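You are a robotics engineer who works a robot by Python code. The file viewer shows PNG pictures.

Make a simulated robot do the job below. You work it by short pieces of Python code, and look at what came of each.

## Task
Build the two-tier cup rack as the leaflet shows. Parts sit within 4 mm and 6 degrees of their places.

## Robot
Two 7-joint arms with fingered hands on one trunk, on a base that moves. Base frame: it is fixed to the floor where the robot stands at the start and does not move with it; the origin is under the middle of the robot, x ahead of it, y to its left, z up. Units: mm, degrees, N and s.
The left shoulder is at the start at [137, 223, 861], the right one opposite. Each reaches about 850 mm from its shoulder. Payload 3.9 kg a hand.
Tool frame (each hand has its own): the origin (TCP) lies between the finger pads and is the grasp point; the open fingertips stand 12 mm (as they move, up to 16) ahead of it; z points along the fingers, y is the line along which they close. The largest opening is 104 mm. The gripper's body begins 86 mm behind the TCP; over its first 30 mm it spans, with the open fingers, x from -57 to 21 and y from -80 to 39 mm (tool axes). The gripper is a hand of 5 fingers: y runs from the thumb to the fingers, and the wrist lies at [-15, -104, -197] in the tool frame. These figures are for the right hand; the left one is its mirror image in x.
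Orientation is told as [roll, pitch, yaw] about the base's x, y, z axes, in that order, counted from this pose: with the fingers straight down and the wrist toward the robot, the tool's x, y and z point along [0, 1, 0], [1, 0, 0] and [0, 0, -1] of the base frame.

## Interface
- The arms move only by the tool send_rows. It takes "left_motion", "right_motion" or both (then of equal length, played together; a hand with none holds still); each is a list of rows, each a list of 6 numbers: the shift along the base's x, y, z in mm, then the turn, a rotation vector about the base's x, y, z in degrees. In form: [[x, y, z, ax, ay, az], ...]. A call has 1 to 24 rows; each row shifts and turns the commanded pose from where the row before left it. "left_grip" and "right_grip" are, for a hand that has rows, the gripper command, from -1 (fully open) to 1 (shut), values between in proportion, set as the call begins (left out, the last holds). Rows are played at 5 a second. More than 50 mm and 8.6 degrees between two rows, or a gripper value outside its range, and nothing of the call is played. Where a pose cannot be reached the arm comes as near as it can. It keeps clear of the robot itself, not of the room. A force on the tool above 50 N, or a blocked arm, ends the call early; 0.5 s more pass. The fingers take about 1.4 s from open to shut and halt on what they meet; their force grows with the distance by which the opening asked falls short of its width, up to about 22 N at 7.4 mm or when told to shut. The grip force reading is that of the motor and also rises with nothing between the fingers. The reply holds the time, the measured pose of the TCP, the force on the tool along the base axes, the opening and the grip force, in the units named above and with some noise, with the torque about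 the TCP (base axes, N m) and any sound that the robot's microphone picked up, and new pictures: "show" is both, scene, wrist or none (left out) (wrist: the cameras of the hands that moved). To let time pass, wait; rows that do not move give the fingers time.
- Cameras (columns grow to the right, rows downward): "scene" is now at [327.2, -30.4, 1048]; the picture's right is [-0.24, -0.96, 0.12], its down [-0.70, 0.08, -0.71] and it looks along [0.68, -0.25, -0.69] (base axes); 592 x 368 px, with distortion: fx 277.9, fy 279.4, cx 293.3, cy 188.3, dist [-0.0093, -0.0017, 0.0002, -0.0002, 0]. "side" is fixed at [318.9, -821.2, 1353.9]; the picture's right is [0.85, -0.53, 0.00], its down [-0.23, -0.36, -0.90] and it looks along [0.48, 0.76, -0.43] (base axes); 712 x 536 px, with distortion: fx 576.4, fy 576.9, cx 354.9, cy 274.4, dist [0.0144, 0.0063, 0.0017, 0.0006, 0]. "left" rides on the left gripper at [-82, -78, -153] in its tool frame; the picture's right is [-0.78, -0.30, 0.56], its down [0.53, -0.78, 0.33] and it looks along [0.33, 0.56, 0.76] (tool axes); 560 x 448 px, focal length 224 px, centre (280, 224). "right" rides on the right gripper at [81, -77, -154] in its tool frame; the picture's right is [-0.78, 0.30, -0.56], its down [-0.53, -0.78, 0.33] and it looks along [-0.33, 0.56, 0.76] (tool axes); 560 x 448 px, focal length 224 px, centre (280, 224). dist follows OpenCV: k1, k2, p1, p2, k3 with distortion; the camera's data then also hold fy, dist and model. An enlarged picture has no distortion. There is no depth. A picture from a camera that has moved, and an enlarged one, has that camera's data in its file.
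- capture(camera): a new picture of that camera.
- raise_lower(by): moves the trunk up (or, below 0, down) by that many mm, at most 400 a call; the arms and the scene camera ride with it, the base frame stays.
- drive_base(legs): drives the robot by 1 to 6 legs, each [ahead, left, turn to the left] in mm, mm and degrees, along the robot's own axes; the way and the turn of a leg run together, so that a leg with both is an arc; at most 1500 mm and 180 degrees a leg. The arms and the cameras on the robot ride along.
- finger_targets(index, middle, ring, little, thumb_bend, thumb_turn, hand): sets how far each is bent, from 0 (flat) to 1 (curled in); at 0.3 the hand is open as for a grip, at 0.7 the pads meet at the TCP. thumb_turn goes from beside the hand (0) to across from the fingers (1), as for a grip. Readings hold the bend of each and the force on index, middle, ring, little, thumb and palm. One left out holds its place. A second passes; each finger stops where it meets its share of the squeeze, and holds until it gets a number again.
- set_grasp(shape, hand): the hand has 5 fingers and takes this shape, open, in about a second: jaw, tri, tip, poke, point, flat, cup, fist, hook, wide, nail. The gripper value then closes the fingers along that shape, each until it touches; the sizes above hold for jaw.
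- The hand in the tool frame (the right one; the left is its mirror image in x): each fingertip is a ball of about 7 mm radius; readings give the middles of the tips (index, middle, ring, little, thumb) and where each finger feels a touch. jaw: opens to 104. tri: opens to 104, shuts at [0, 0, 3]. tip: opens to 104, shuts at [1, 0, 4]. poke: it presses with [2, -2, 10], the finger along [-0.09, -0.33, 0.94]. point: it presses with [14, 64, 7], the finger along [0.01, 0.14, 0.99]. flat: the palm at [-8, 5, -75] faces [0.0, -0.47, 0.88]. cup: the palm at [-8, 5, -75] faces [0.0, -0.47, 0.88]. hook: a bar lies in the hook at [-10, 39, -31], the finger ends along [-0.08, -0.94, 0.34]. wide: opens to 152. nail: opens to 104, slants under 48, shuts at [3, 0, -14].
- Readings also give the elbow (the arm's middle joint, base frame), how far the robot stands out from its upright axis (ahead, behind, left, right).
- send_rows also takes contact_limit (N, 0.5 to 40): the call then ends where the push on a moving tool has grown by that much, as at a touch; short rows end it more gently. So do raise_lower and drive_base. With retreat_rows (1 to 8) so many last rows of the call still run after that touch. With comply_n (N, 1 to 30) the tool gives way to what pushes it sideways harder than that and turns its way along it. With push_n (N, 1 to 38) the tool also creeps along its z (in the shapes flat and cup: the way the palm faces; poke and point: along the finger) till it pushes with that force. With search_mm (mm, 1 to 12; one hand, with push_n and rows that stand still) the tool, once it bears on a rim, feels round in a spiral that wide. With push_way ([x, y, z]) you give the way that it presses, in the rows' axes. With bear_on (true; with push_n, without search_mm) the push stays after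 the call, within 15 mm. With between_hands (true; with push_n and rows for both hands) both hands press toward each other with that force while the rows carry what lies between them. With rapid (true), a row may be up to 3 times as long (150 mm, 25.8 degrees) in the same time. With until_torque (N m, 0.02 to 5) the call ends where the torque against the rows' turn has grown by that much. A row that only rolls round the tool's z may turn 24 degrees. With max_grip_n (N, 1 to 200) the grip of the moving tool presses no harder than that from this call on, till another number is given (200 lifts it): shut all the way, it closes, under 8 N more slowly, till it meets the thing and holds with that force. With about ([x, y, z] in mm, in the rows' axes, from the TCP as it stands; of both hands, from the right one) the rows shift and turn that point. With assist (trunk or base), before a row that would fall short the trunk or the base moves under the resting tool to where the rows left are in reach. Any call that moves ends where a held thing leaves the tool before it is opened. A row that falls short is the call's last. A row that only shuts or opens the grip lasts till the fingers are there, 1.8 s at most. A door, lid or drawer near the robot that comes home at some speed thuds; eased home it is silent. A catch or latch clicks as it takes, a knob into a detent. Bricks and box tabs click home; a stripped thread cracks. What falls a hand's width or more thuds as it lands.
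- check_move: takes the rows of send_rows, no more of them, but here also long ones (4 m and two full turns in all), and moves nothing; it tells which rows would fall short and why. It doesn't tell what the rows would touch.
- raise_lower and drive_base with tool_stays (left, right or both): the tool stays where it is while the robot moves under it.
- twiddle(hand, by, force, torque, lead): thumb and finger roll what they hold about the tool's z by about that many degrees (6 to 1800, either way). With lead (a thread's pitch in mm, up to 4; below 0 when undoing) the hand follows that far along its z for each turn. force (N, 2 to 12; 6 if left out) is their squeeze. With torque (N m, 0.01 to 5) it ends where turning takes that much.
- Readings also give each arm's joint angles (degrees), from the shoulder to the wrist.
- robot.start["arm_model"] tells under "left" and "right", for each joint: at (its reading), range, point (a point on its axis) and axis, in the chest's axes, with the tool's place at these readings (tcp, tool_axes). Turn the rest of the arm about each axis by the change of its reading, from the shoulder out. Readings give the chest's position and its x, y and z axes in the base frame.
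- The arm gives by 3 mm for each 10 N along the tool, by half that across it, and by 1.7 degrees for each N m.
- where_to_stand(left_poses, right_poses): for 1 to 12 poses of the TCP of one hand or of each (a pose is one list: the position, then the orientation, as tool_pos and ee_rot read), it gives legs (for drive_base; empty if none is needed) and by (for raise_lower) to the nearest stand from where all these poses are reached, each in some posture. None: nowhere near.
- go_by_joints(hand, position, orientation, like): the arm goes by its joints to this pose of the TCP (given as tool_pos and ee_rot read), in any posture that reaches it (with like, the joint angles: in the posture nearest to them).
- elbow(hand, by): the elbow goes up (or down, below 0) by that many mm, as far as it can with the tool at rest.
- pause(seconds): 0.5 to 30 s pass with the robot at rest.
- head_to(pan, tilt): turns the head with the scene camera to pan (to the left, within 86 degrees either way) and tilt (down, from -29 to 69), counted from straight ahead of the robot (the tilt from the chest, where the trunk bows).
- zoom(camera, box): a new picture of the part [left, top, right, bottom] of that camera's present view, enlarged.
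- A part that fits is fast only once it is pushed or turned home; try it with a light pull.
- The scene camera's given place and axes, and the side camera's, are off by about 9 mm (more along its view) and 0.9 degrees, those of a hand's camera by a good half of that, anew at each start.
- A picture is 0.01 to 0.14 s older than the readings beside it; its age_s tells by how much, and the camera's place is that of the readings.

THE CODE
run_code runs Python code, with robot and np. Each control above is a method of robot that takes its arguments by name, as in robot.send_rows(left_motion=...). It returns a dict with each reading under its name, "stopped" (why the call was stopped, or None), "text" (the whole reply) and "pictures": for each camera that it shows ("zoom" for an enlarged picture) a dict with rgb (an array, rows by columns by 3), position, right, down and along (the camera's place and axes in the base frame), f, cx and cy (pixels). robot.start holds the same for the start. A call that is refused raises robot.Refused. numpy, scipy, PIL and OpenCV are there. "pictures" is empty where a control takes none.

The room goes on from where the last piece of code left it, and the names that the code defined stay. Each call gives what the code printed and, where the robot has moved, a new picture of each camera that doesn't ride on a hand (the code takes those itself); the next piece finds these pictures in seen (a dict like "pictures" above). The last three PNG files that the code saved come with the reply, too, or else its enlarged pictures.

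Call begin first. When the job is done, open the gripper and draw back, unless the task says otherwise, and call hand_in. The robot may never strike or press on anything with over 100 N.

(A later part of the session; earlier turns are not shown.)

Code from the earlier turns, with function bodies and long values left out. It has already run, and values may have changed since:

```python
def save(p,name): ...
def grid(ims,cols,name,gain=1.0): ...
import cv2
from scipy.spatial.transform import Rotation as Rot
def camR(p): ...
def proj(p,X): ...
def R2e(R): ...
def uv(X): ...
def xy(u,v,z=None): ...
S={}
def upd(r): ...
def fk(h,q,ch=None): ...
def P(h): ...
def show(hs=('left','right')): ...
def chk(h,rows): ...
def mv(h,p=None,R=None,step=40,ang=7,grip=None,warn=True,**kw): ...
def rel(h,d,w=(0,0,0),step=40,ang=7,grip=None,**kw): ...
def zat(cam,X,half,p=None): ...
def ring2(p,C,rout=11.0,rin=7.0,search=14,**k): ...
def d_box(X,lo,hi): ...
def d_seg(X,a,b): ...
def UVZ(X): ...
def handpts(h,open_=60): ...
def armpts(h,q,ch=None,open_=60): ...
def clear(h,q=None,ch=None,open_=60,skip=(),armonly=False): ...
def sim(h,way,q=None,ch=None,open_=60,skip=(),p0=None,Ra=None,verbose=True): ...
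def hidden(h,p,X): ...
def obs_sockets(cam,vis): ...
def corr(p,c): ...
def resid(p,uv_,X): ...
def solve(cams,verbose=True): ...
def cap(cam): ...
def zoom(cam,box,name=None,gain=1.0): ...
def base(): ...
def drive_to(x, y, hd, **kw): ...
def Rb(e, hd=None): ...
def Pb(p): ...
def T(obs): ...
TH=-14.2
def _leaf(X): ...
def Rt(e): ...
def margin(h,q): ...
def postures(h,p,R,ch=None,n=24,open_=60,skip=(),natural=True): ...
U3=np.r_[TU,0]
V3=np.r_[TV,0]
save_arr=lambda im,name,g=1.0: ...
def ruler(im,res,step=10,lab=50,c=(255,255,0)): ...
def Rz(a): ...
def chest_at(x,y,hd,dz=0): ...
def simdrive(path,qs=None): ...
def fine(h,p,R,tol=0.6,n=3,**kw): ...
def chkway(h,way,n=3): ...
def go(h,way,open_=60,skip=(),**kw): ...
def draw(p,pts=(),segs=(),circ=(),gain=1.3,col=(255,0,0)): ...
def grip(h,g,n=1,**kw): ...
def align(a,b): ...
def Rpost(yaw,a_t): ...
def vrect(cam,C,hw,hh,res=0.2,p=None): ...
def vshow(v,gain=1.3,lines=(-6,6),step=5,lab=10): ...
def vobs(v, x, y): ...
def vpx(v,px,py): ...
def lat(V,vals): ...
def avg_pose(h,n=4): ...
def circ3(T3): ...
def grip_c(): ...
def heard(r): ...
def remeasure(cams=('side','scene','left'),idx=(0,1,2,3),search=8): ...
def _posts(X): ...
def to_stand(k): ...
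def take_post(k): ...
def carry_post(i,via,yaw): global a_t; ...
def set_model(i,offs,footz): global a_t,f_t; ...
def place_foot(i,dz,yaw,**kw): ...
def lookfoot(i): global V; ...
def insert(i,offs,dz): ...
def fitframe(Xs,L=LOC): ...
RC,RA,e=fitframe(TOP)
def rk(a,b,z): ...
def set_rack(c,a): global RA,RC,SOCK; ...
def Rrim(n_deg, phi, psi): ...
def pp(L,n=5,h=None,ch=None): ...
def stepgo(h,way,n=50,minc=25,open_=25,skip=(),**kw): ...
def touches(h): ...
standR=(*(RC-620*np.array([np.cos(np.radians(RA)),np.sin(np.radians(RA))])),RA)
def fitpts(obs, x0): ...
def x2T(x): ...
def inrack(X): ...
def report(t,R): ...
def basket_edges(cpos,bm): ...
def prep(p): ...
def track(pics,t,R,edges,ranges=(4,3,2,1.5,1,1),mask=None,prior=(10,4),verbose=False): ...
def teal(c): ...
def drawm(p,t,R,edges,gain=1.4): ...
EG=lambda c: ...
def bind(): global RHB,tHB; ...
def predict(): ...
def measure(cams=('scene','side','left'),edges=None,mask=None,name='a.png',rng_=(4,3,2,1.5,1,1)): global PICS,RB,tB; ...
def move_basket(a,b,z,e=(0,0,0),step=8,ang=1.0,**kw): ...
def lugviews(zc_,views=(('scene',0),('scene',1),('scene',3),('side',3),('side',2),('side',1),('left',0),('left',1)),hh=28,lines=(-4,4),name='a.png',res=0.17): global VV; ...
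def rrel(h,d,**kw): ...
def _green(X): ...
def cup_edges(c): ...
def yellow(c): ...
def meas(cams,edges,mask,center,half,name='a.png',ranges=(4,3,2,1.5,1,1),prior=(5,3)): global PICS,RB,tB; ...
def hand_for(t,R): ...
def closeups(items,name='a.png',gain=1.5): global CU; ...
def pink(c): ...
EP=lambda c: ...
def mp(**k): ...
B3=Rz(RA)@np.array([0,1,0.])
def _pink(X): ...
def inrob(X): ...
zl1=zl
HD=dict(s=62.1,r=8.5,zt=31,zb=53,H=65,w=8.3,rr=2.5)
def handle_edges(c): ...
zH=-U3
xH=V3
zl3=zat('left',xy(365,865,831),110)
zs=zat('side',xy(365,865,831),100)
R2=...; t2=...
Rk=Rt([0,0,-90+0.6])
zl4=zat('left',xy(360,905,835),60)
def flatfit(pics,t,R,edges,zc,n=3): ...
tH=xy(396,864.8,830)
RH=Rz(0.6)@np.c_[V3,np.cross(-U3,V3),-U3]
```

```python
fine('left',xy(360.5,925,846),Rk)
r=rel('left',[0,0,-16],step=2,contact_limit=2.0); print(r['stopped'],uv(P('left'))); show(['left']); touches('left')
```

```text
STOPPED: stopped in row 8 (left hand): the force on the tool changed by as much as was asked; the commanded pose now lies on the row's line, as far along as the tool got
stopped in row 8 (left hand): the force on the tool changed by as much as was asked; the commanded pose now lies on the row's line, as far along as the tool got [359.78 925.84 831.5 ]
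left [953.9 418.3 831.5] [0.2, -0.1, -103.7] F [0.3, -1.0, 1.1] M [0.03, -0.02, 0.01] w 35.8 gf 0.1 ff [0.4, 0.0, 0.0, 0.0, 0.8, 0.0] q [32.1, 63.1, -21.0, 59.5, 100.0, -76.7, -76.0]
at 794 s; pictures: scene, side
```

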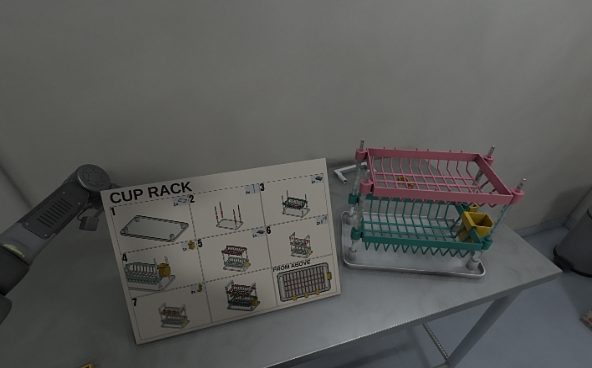

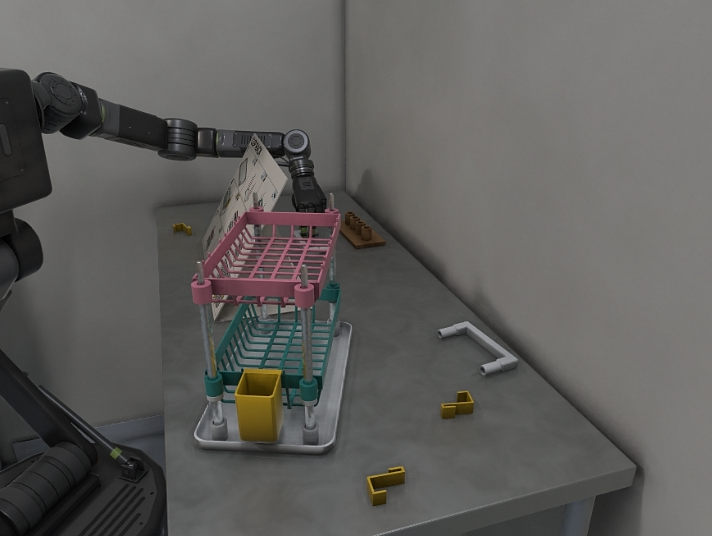

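```python
rel('left',[0,0,1.2]); 
grip('left',0.55,n=3,max_grip_n=7)
grip('left',1,n=1,max_grip_n=7); show(['left'])
grip('left',1,n=4,max_grip_n=12); show(['left']); touches('left'); print(S['left_fingertips'])
zl5=zat('left',xy(360,900,832),70); save(zl5,'a.png',1.4) if False else grid([zl5['rgb']],1,'a.png',1.4)
```

```text
left [953.7 417.3 833.4] [0.2, -0.1, -103.7] F [0.6, -0.2, 0.6] M [-0.03, 0.04, -0.01] w 13.6 gf 6.8 ff [1.9, 0.6, 0.0, 0.0, 2.6, 0.0] q [32.2, 63.2, -21.0, 59.6, 100.0, -76.9, -75.8]
left [953.7 417.3 833.1] [0.2, -0.1, -103.7] F [0.2, 0.1, 0.4] M [-0.01, 0.01, 0.0] w 13.6 gf 12.0 ff [6.4, 4.6, 0.0, 0.0, 11.2, 0.0] q [32.2, 63.1, -21.0, 59.6, 100.0, -76.9, -75.8]
[[-9.1, 13.4, 3.4], [9.2, 14.5, 3.0], [25.5, -6.8, -64.8], [37.6, -6.1, -70.8], [-0.1, -14.7, 2.4]]
at 798 s; pictures: scene, side, a.png
```

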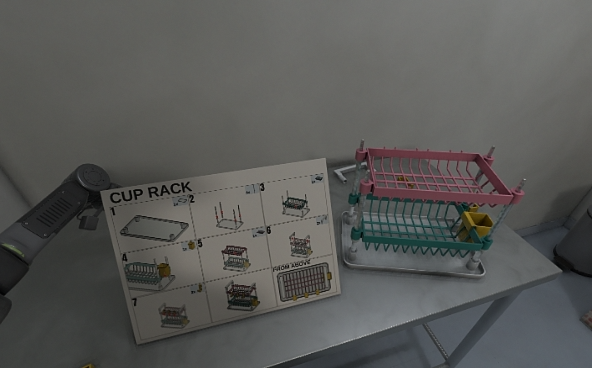

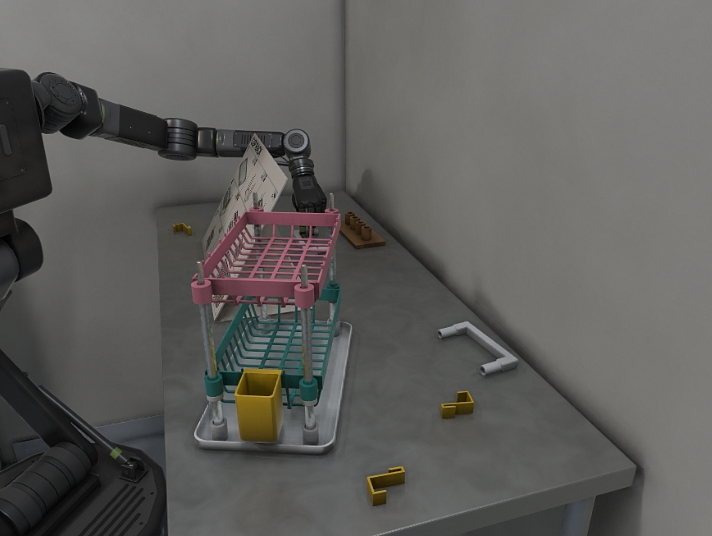

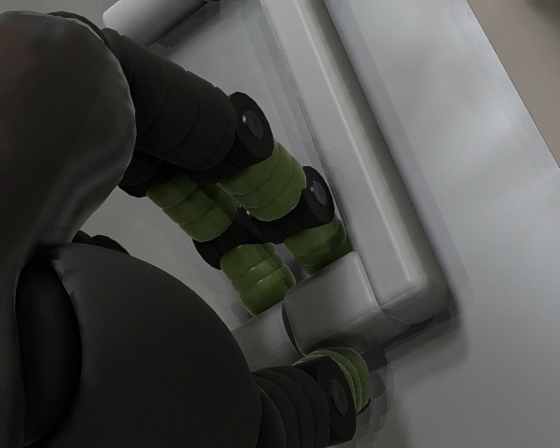

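```python
HOLD='left'
pics=[zat('left',xy(360,870,832),100)]
tB,RB=track(pics,xy(396,863.5,829.5),RH,handle_edges,ranges=(3,2,1.5,1),prior=(2,0.7),verbose=True); bind(); print(uv(tB))
rel('left',[0,0,20],step=4); upd(robot.pause(seconds=1)); show(['left'])
t,R=predict(); pics2=[zat('left',t+R@[0,0,35],100),zat('side',t+R@[0,0,35],80)]
grid([drawm(pics[0],tB,RB,handle_edges)]+[drawm(p,t,R,handle_edges) for p in pics2],2,'a.png')
```

```text
edge fit: n 104 median 0.24
[394.54 864.06 828.98]
left [952.9 416.9 853.6] [0.2, -0.1, -103.7] F [-0.3, 0.1, -1.0] M [-0.01, -0.01, 0.01] w 13.6 gf 12.4 ff [6.5, 4.8, 0.0, 0.0, 11.2, 0.2] q [33.0, 64.5, -20.5, 61.6, 100.1, -78.2, -73.6]
at 800 s; pictures: scene, side, a.png
```

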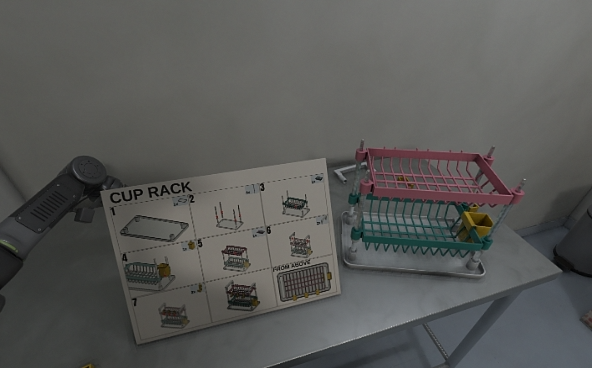

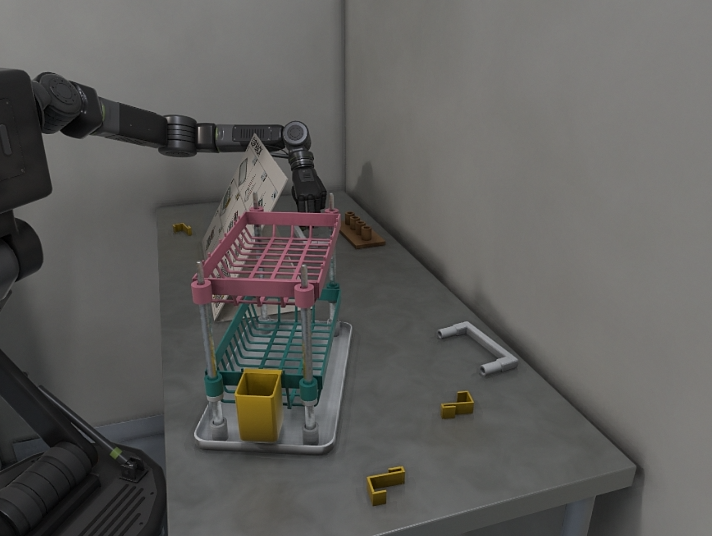

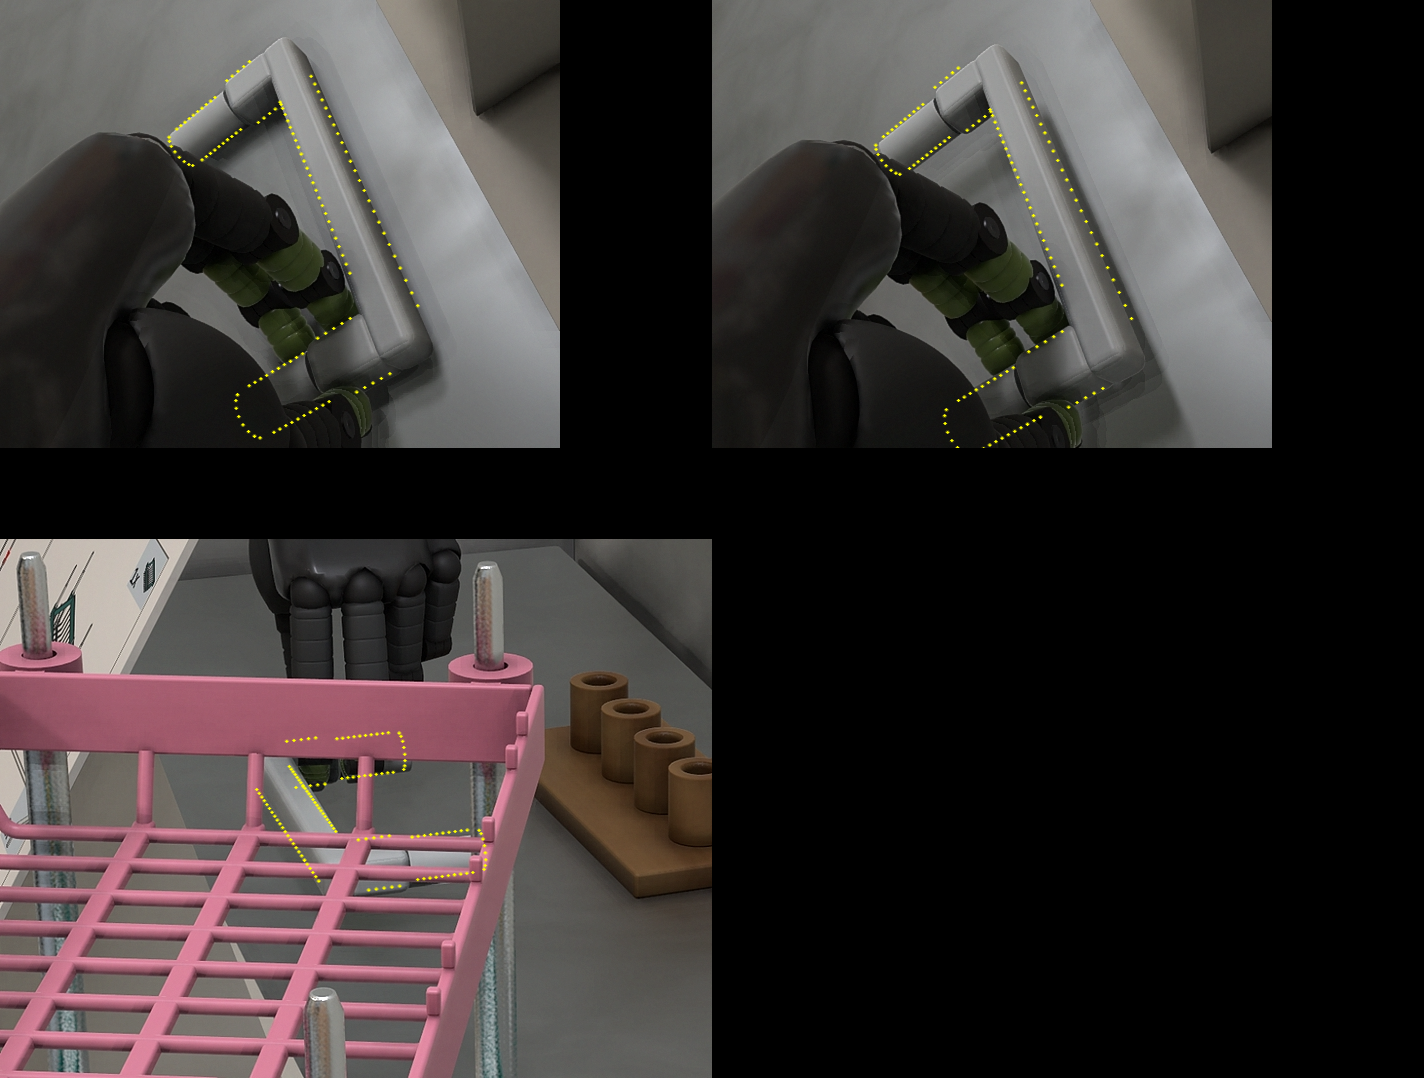

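```python
stepgo('left',[(xy(380,920,900),Rk),(xy(385,915,1000),Rk)],n=50,open_=14,minc=15,step=20)
upd(robot.raise_lower(by=90)); print(uv(P('left')),S['trunk travel left (down, up)'])
stepgo('left',[(xy(380,900,1160),Rk),(xy(300,780,1240),Rt([0,-10,-95]))],n=80,open_=14,step=25)
show(['left'])
RBt=Rz(RA+180)
pL,RL=hand_for(rk(0,30,1150),RBt); print(inrack(pL),R2e(Rz(-RA)@RL))
RRt=Rb([0,0,90],RA)
print(standR,uv(standR[:2]))
for g in (standR,(*xy(-350,520,0)[:2],RA),(*xy(-340,480,0)[:2],RA+10)):
    ch=chest_at(*g); print(uv(g[:2]),g[2])
    q,e,w=sim('left',[(pL+[0,0,60],RL),(pL,RL)],ch=ch,open_=14); print(uv(fk('left',q,ch)[2][3]))
    pp(postures('right',rk(5,30,1209),RRt,ch,n=10),2,'right',ch)
    pp(postures('right',rk(5,142,1115),RRt,ch,n=10),2,'right',ch)
```

```text
at [380. 920. 901.] elbow [ 102. 1091. 1072.] q [ 44.  63. -22.  57.  96. -86. -72.] {'table': (66, 24), 'leaflet': (42, 10), 'stand': (52, 26)}
 at [384. 914. 999.] elbow [ 116. 1082. 1103.] q [ 58.  63. -23.  58.  92. -96. -65.] {'leaflet': (62, 10)}
[ 385.5   912.65 1089.4 ] [-380.0, 11.0]
 at [ 379.  899. 1160.] elbow [ 131. 1048. 1212.] q [  67.   56.  -15.   55.   79. -108.  -61.] {}
 at [ 300.  780. 1240.] elbow [ 137. 1031. 1211.] q [  68.   53.  -18.   75.   95. -103.  -39.] {}
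left [ 859.9  291.2 1239.7] [-0.4, -10.2, -108.8] F [-0.1, 0.5, -0.1] M [-0.02, -0.02, -0.03] w 13.6 gf 12.0 ff [6.8, 4.1, 0.0, 0.0, 11.0, 0.0] q [68.2, 53.3, -18.5, 75.2, 94.9, -102.6, -38.6]
[ -60.86   35.1  1184.42] [-90.49   0.27  -0.44]
(np.float64(143.23341880181295), np.float64(249.42421848343275), np.float64(-37.72772164456359)) [-384.69  563.27]
[-384.69  563.27] -37.72772164456359
sim left err 0.0 q [ 36.  22. -21.  95.  80. -40.  53.] {'leaflet': (95, 13), 'posts': (37, 15), 'pink': (68, 15)}
[ -65.58  789.32 1028.69]
   none
   none
[-350.  520.] -36.67772164456358
sim left err 0.0 q [ 29.  28. -19. 106.  81. -39.  57.] {'leaflet': (95, 13), 'posts': (37, 15), 'pink': (68, 15)}
[ -54.3   793.79 1020.71]
   [100.  -5. -73.  24. 112. -86. -58.] margin 18 clear 223 posts ('elbow', [-121.0, 228.0, 1329.0])
   [ 98.  -5. -63.  24. 101. -88. -57.] margin 18 clear 217 posts ('elbow', [-119.0, 230.0, 1321.0])
   none
[-340.  480.] -26.677721644563583
sim left err 0.0 q [ 33.  23. -23. 102.  87. -44.  50.] {'leaflet': (95, 13), 'posts': (37, 15), 'pink': (68, 15)}
[ -80.69  767.33 1020.78]
   [ 85.   8. -44.  56.  81. -94. -36.] margin 21 clear 151 posts ('elbow', [-74.0, 153.0, 1252.0])
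   [  81.    3.  -31.   56.   69. -101.  -38.] margin 14 clear 128 posts ('elbow', [-68.0, 177.0, 1233.0])
   [ 88.  -3. -71.  39.  98. -72. -42.] margin 20 clear 120 posts ('elbow', [-58.0, 222.0, 1263.0])
   [ 85.  -5. -61.  39.  87. -76. -41.] margin 18 clear 120 posts ('elbow', [-58.0, 229.0, 1248.0])
at 811 s; pictures: scene, side
```

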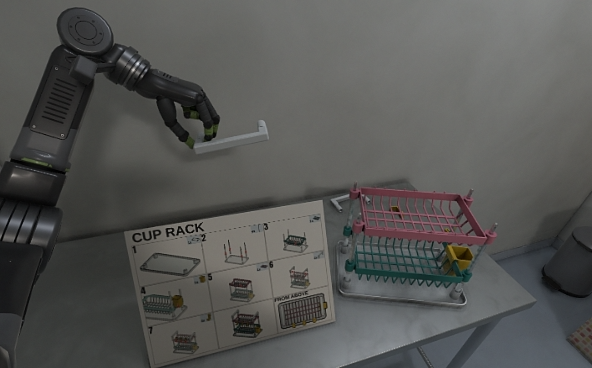

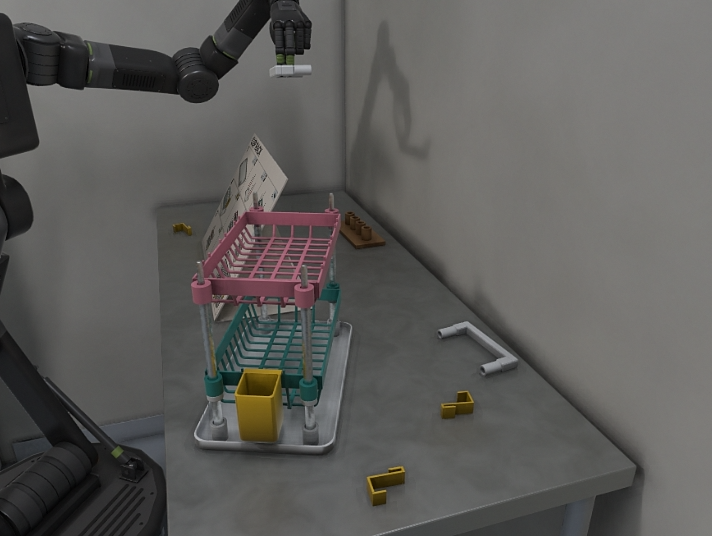

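```python
def Rh_(roll=0,yaw=0): return Rz(RA+yaw)@Rot.from_euler('x',roll,degrees=True).as_matrix()
RBt=Rh_(30)@Rz(180); tBt=rk(0,40,1150)
pL,RL=hand_for(tBt,RBt)
RRt=Rb([0,0,90],RA); RRo=Rh_(30)@Rz(-RA)@RRt; pRo=tBt+RBt@[-6,0,62]
print(inrack(pL),inrack(pRo),RRo[:,2]@B3)
for (u,v,hd) in [(-315,480,-8),(-315,450,0),(-315,520,-5),(-315,420,5)]:
    g=(*xy(u,v,0)[:2],TH+hd); ch=chest_at(*g); print(u,v,hd)
    q,e,w=sim('left',[(pL+[0,0,60],RL),(pL,RL)],ch=ch,open_=14); print(uv(fk('left',q,ch)[2][3]))
    q,e,w=sim('right',[(pRo-80*RRo[:,2],RRo),(pRo,RRo)],ch=ch,open_=30); print(uv(fk('right',q,ch)[2][3]))
    q,e,w=sim('right',[(rk(6,142,1170),RRt),(rk(6,142,1118),RRt)],q=q,ch=ch,open_=14); print(uv(fk('right',q,ch)[2][3]))
```

```text
[ -60.86   27.21 1182.36] [   6.      9.   1203.69] 0.5
-315 480 -8
sim left err 0.0 q [ 50.  22. -35. 107.  67. -64.  63.] {'posts': (80, 22), 'pink': (88, 26)}
[ -17.01  773.27 1081.61]
sim right err 0.0 q [ 67.  36. -42.  85. 107. -66. -38.] {'posts': (111, 23)}
[-112.3    39.57 1176.07]
sim right err 0.0 q [ 83.   9. -65.  59.  89. -74. -29.] {'leaflet': (68, 23), 'posts': (31, 25), 'pink': (50, 27)}
[ -25.01  177.76 1234.4 ]
-315 450 0
sim left err 0.0 q [ 52.  18. -37. 102.  72. -65.  56.] {'posts': (80, 22), 'pink': (88, 26)}
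[ -47.15  755.74 1086.32]
sim right err 0.0 q [ 64.  45. -41.  95. 105. -61. -30.] {'posts': (98, 23)}
[ -90.31   -1.47 1175.36]
sim right err 0.0 q [ 81.  17. -64.  69.  86. -73. -20.] {'leaflet': (68, 23), 'posts': (31, 25), 'pink': (50, 27)}
[   5.09  144.21 1226.27]
-315 520 -5
sim left err 0.0 q [ 53.  14. -40. 101.  63. -63.  63.] {'posts': (80, 22), 'pink': (88, 26)}
[ -16.84  777.92 1086.72]
sim right err 0.0 q [ 66.  44. -40.  85. 112. -68. -42.] {'posts': (94, 24)}
[-121.27   56.62 1180.5 ]
sim right err 0.0 q [ 81.  18. -63.  66.  90. -75. -29.] {'leaflet': (68, 23), 'posts': (31, 25), 'pink': (50, 27)}
[ -24.92  180.78 1228.27]
-315 420 5
sim left err 0.0 q [ 53.  16. -37.  98.  77. -66.  50.] {'posts': (80, 22), 'pink': (88, 26)}
[ -68.73  738.79 1089.73]
sim right err 0.0 q [ 62.  50. -40. 101. 102. -57. -24.] {'posts': (95, 23)}
[ -70.25  -30.93 1178.01]
sim right err 0.0 q [ 80.  20. -64.  73.  83. -73. -15.] {'leaflet': (68, 23), 'posts': (31, 25), 'pink': (50, 27)}
[  26.61  124.97 1223.04]
at 811 s; pictures: none, as the robot has not moved
```

```python
standS=(*xy(-318,450,0)[:2],TH-3); b=base()
c=simdrive([(standS[0],standS[1],b[2]),standS])
if c>60:
    drive_to(standS[0],standS[1],b[2]); drive_to(*standS)
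    print(inrack(P('left')),inrack(P('right')))
    wayL=[(pL+[0,0,60],RL)]
    sim('left',wayL,open_=14)
```

```text
drive clearance {('left', 'leaflet'): (99, 4), ('left', 'posts'): (146, 24), ('right', 'posts'): (108, 23), ('right', 'pink'): (143, 23)}
base [171.5 118.4 -51.3] uv [-325.15  443.18] out [544.0, 308.0, 561.0, 611.0]
base [180.5 125.2 -16.5] uv [-318.09  451.98] out [542.0, 309.0, 561.0, 612.0]
[-188.85  456.33 1240.5 ] [ -92.17 -266.3  1165.8 ]
sim left err 0.0 q [ 59.  18. -35. 102.  73. -69.  62.] {}
at 816 s; pictures: scene, side
```

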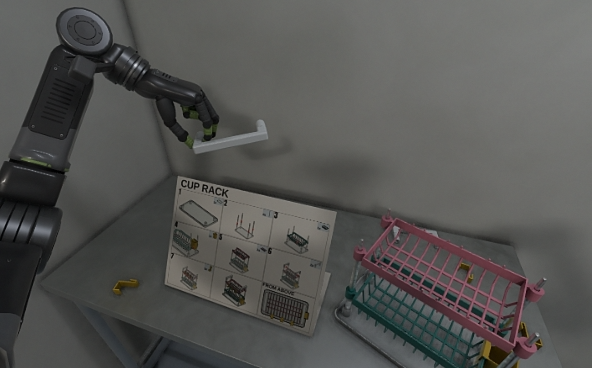

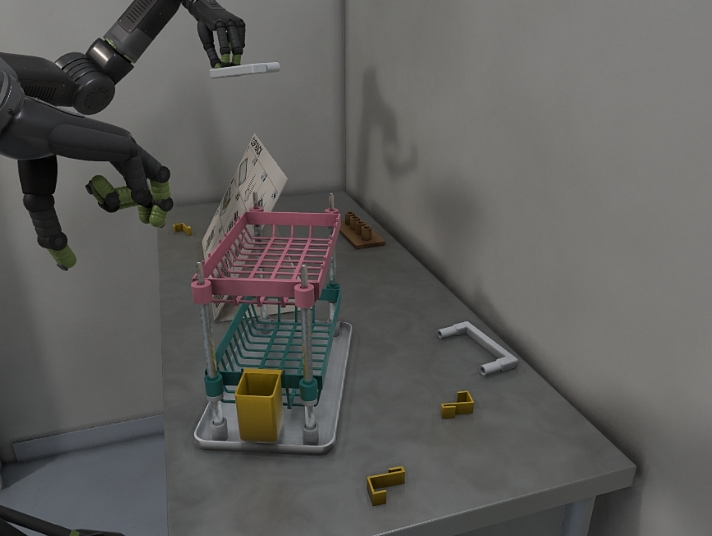

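```python
zk1=zat('scene',xy(68,1067,830),50)
stepgo('left',[(pL+[0,0,60],RL),(pL,RL)],n=80,open_=14,step=25,ang=5)
r=upd(robot.head_to(pan=-15,tilt=38))
t,R=predict()
closeups([(c,t+R@[0,0,35],90) for c in ('scene','side','left','right')])
grid([drawm(p,t,R,handle_edges) for p in CU],2,'a.png')
```

```text
at [ 135.  364. 1242.] elbow [ -17.  750. 1117.] q [ 59.  18. -34. 103.  73. -70.  62.] {}
 at [ 137.  367. 1182.] elbow [ -43.  760. 1083.] q [ 51.  19. -35. 104.  71. -65.  57.] {'posts': (78, 22), 'pink': (88, 26)}
at 826 s; pictures: scene, side, a.png
```

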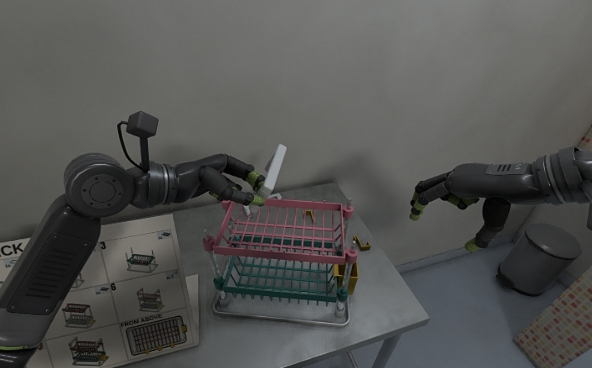

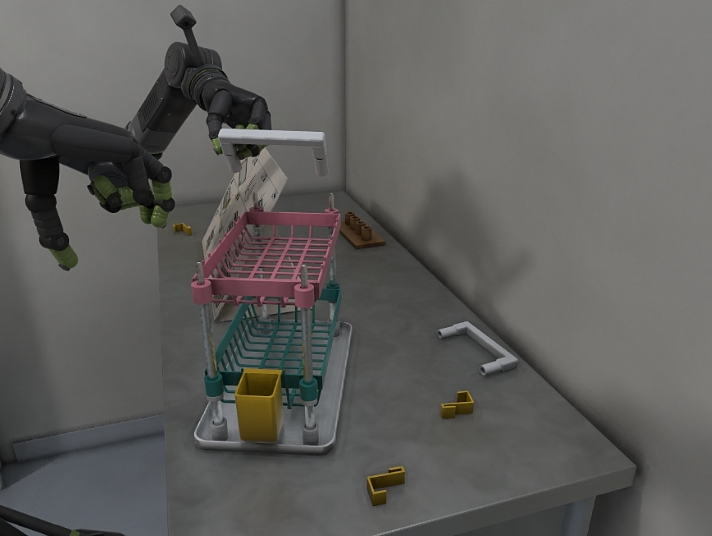

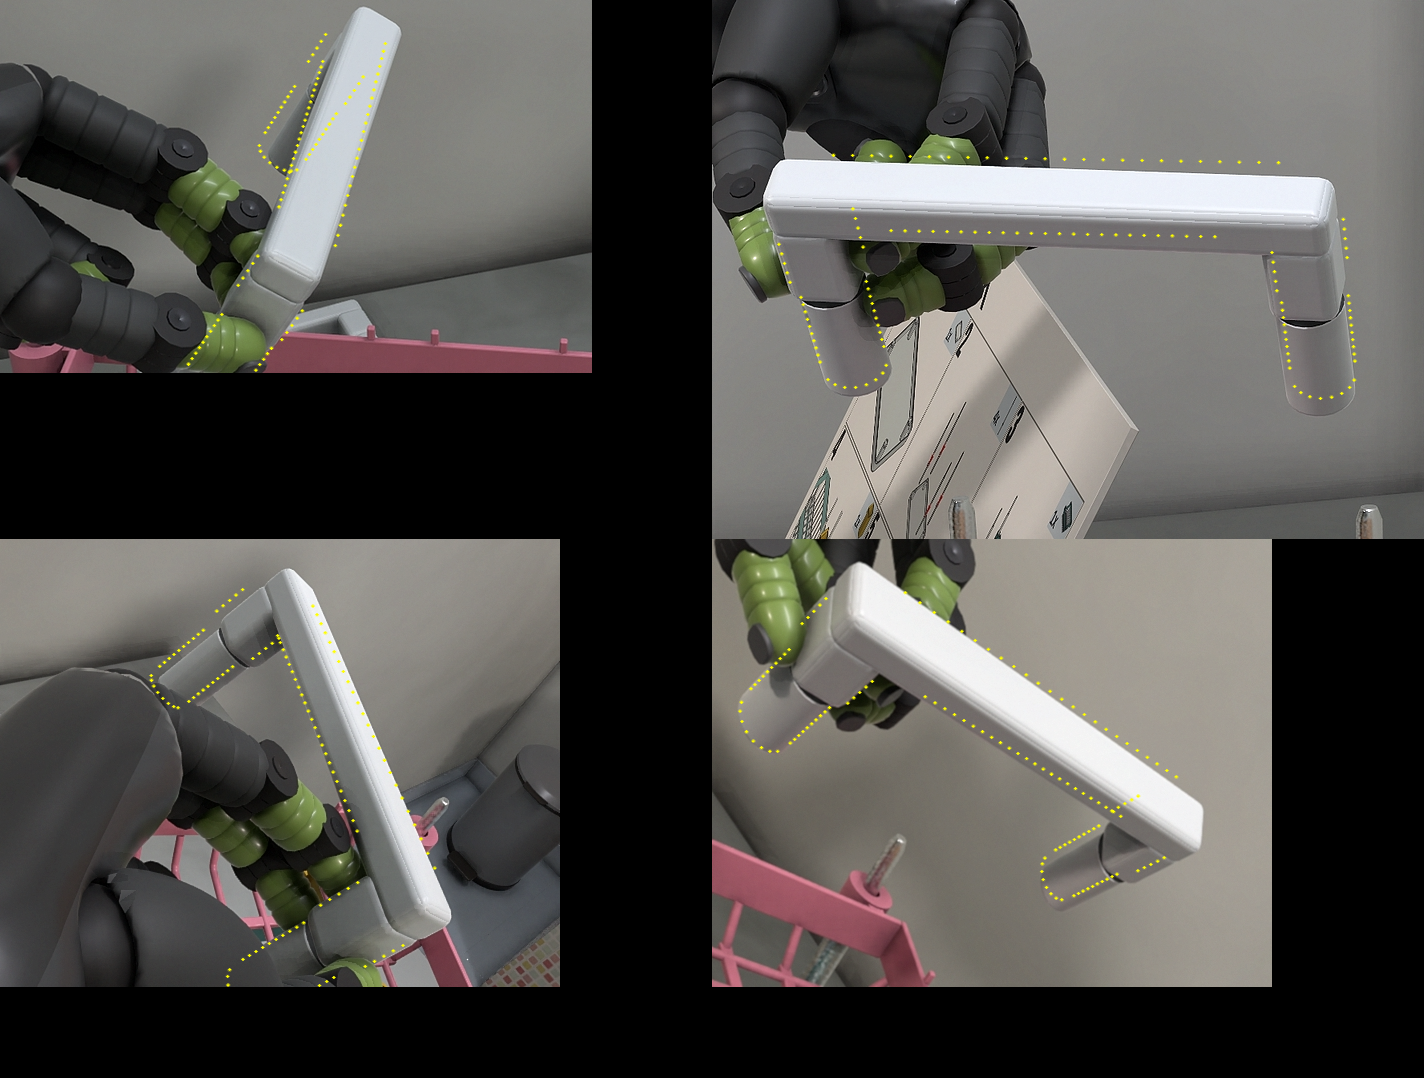

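```python
from scipy.optimize import least_squares
def edgeobs(p,t,R,edges,rg,mask=None):
    g=prep(p); H,W=g.shape[:2]
    pts,tan=edges(R.T@(p['position']-t)); X=pts@R.T+t; Tn=tan@R.T
    dep=(X-p['position'])@camR(p)[:,2]; q=proj(p,X); d=proj(p,X+0.1*Tn)-q; L=np.linalg.norm(d,axis=1); n=np.c_[-d[:,1],d[:,0]]/np.maximum(L,1e-9)[:,None]
    sc=p['f']/dep; ok=(q[:,0]>6)&(q[:,0]<W-6)&(q[:,1]>6)&(q[:,1]<H-6)&(L/0.1/sc>0.2)
    s=np.linspace(-1,1,41); off=s[None,:]*np.maximum(rg*sc,2)[:,None]
    def samp(o): return cv2.remap(g,(q[:,0,None]+n[:,0,None]*o).astype(np.float32),(q[:,1,None]+n[:,1,None]*o).astype(np.float32),cv2.INTER_LINEAR,borderMode=cv2.BORDER_REPLICATE)
    gm=np.linalg.norm(samp(off-1)-samp(off+1),axis=2)
    if mask is not None: gm=gm*np.maximum(mask(np.exp(samp(off-2.5))-10),mask(np.exp(samp(off+2.5))-10))
    k=(np.sqrt(gm)*(1-0.35*s[None,:]**2)).argmax(1); ii=np.arange(len(k))
    ok&=(gm[ii,k]>0.08)&(k>0)&(k<40)
    return q+n*off[ii,k][:,None],n,sc,ok
def fitdims(pics,t,R,edges,D,keys,rgs=(2,1.5,1),mask=None,sd=1.0):
    v0=np.array([D[k] for k in keys],float)
    for rg in rgs:
        obs=[edgeobs(p,t,R,edges,rg,mask) for p in pics]; cs=[R.T@(p['position']-t) for p in pics]
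        def f(x):
            for k,v in zip(keys,x[6:]): D[k]=v
            R_=Rot.from_rotvec(np.radians(x[3:6])).as_matrix()@R; out=[]
            for j,(p,c,(q,n,sc,ok)) in enumerate(zip(pics,cs,obs)):
                X=edges(c)[0]@R_.T+t+x[:3]
                out.append((((proj(p,X)-q)*n).sum(1)/sc)[ok])
            out.append(0.3*(x[6:]-v0)/sd)
            return np.concatenate(out)
        r=least_squares(f,np.r_[np.zeros(6),[D[k] for k in keys]],loss='cauchy',f_scale=0.4,diff_step=None,x_scale=1.0); res=f(r.x)
        t=t+r.x[:3]; R=Rot.from_rotvec(np.radians(r.x[3:6])).as_matrix()@R
    print({k:round(float(D[k]),2) for k in keys},'median',np.median(np.abs(res)).round(2)); return t,R
def handle_edges(c):
    s,r,zt,zb,H,w,rr,wb=[HD[k] for k in('s','r','zt','zb','H','w','rr','wb')]
    pts=[];tan=[]
    def line(a,b,n=8):
        a=np.array(a,float);b=np.array(b,float)
        for t in np.linspace(0.08,0.92,n): pts.append(a+(b-a)*t); tan.append((b-a)/np.linalg.norm(b-a))
    def sil(cen,half,rad,cc):
        d=cc-cen; D=np.linalg.norm(d); d=d/D; out=[]
        for sg in(-1,1):
            n=sg*np.array([-d[1],d[0]]); n=n+d*(max(half)/D); n/=np.linalg.norm(n)
            out.append(cen+np.sign(n)*(np.array(half)-rad)+rad*n)
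        return out
    for sg in(-1,1):
        cen=np.array([sg*s,0.])
        for q in sil(cen,(r,r),r,c[:2]): line([*q,1],[*q,27],12)
        for q in sil(cen,(w,w),rr,c[:2]): line([*q,34],[*q,46],4)
        d=c[:2]-cen; a0=np.arctan2(d[1],d[0])
        for a in np.radians(np.linspace(-70,70,10)):
            for a_ in ([a0+a] if c[2]>0 else [a0+a,a0+a+np.pi]):
                pts.append(np.r_[cen+(r-0.1)*np.array([np.cos(a_),np.sin(a_)]),0.1]); tan.append([-np.sin(a_),np.cos(a_),0])
    for q in sil(np.array([0,(zb+H)/2]),(wb,(H-zb)/2),rr,c[1:]):
        L=48 if q[1]<(zb+H)/2 else 66
        line([-L,*q],[L,*q],24)
    return np.array(pts),np.array(tan)
HD['wb']=8.0; HD['w']=8.0
t,R=predict(); t,R=track(CU,t,R,handle_edges,ranges=(5,4,3,2),prior=(5,3),verbose=True)
t,R=fitdims(CU,t,R,handle_edges,HD,['s','r','zb','H','w','wb','rr'])
grid([drawm(p,t,R,handle_edges,1.2) for p in CU],2,'a.png')
print(inrack(t),Rot.from_matrix(RBt.T@R).as_rotvec(degrees=True))
```

```text
edge fit: n 445 median 0.46
{'s': 62.06, 'r': 8.8, 'zb': 54.2, 'H': 67.66, 'w': 8.72, 'wb': 8.54, 'rr': 3.14} median 0.19
[  -0.2    40.96 1147.96] [ 0.53  0.85 -2.25]
at 826 s; pictures: a.png
```

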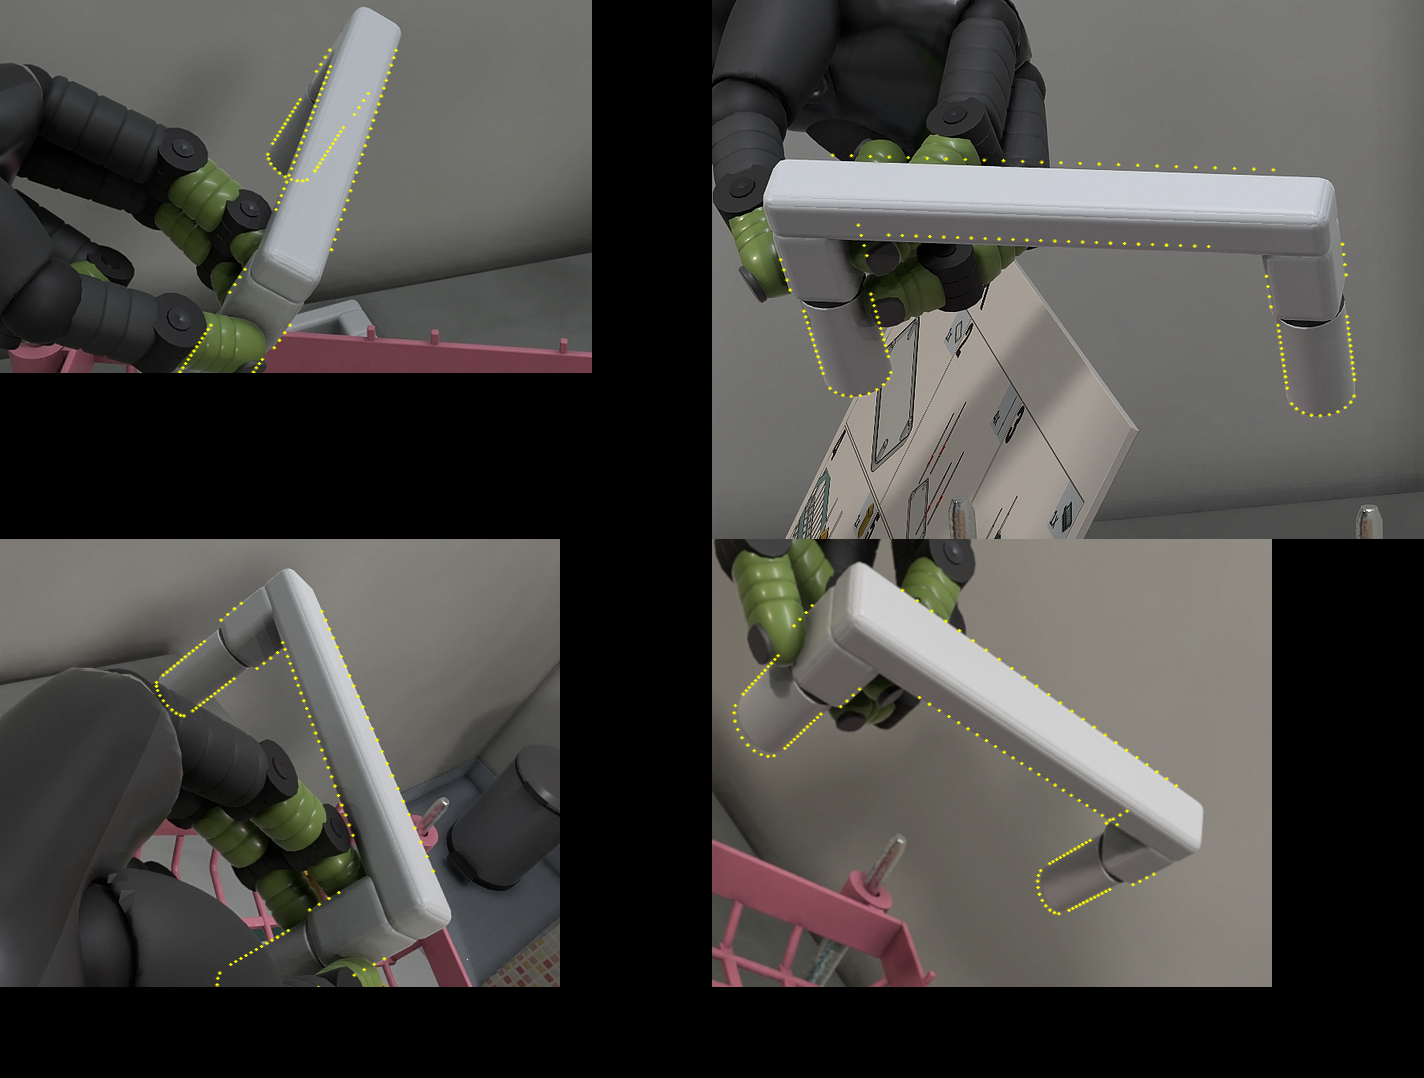

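```python
def fitdims(pics,t,R,edges,D,keys,rgs=(2,1.5,1,0.7),mask=None,sd=1.0,so=1.0):
    v0=np.array([D[k] for k in keys],float); nk=len(keys); offs=np.zeros((len(pics),2))
    for rg in rgs:
        def tj(j,t_,o): return t_+camR(pics[j])[:,:2]@o[j]
        obs=[edgeobs(p,tj(j,t,offs),R,edges,rg,mask) for j,p in enumerate(pics)]; cs=[R.T@(p['position']-t) for p in pics]
        def f(x):
            for k,v in zip(keys,x[6:]): D[k]=v
            o=x[6+nk:].reshape(-1,2)
            R_=Rot.from_rotvec(np.radians(x[3:6])).as_matrix()@R; out=[]
            for j,(p,c,(q,n,sc,ok)) in enumerate(zip(pics,cs,obs)):
                X=edges(c)[0]@R_.T+tj(j,t+x[:3],o)
                out.append((((proj(p,X)-q)*n).sum(1)/sc)[ok])
            out.append(0.3*(x[6:6+nk]-v0)/sd); out.append(0.3*o.ravel()/so)
            return np.concatenate(out)
        r=least_squares(f,np.r_[np.zeros(6),[D[k] for k in keys],offs.ravel()],loss='soft_l1',f_scale=0.2); res=f(r.x)
        t=t+r.x[:3]; R=Rot.from_rotvec(np.radians(r.x[3:6])).as_matrix()@R; offs=r.x[6+nk:].reshape(-1,2)
    print({k:round(float(D[k]),2) for k in keys},'median',np.median(np.abs(res)).round(2),'offs',offs.round(1).tolist()); return t,R,[tj(j,t,offs) for j in range(len(pics))]
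HD.update(s=62.1,r=8.6,zb=53,H=65,w=8.2,wb=8.2,rr=2.5)
t,R,ts=fitdims(CU,t,R,handle_edges,HD,['r','zb','H','w','wb','rr'])
grid([drawm(p,t_,R,handle_edges,1.2) for p,t_ in zip(CU,ts)],2,'a.png')
print(inrack(t),Rot.from_matrix(RBt.T@R).as_rotvec(degrees=True))
```

```text
{'r': 8.8, 'zb': 52.51, 'H': 65.89, 'w': 8.81, 'wb': 8.87, 'rr': 3.49} median 0.09 offs [[0.8, 1.4], [-1.0, 1.6], [1.9, 0.1], [0.1, 0.6]]
[   0.58   41.96 1149.22] [ 0.44  0.92 -2.4 ]
at 826 s; pictures: a.png
```

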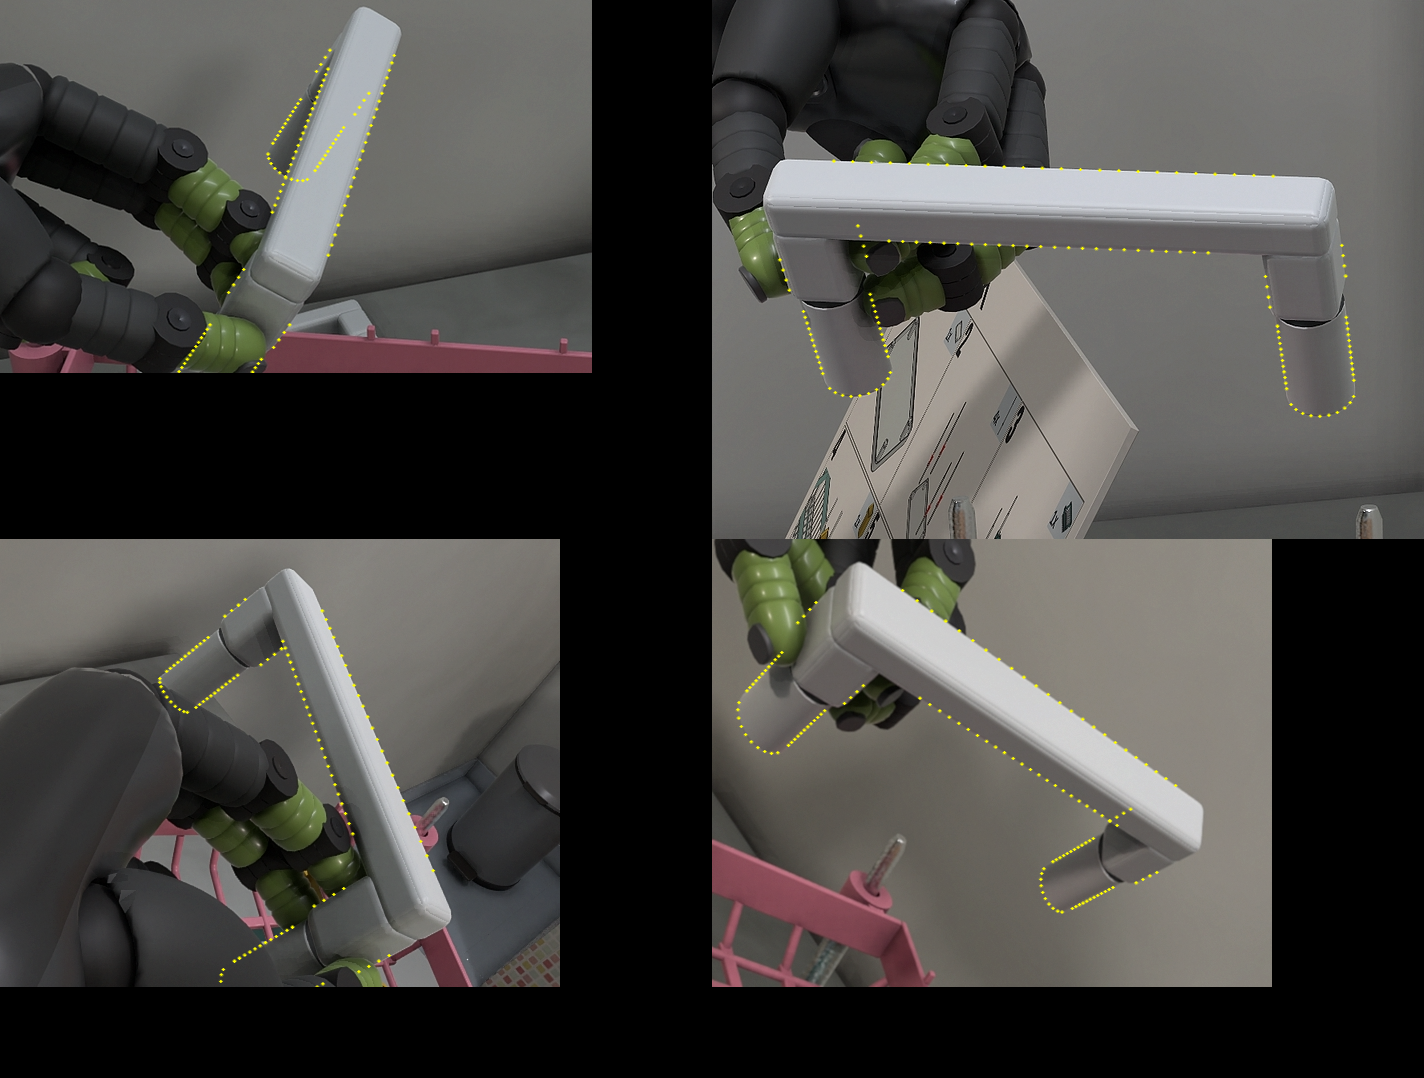

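```python
tB,RB=t.copy(),R.copy(); bind()
RRo=RB@RBt.T@Rh_(30)@Rz(-RA)@RRt; pRo=tB+RB@[-5,0,62.5]
print((RB.T@RRo).round(2))
grip('right',0.33,n=5,max_grip_n=12)
stepgo('right',[(pRo-130*RRo[:,2],RRo)],n=80,open_=35,step=30)
mv('right',pRo-40*RRo[:,2],RRo,step=15); fine('right',pRo-40*RRo[:,2],RRo)
meas(['scene','side','left','right'],handle_edges,None,[0,0,45],100,ranges=(2,1.5,1,1),prior=(2,1))
```

```text
[[ 1.  0.  0.]
 [-0. -1.  0.]
 [ 0.  0. -1.]]
 at [ 165.  263. 1317.] elbow [ -99.  -15. 1229.] q [ 76.  47. -35.  92. 110. -74. -23.] {}
edge fit: n 400 median 0.26
in rack [   0.74   40.07 1148.68] [-28.12   0.54 177.46]  moved in hand [-1.2 -1.4  1.1] [-1.7  0.2 -0. ]
at 841 s; pictures: scene, side, a.png
```

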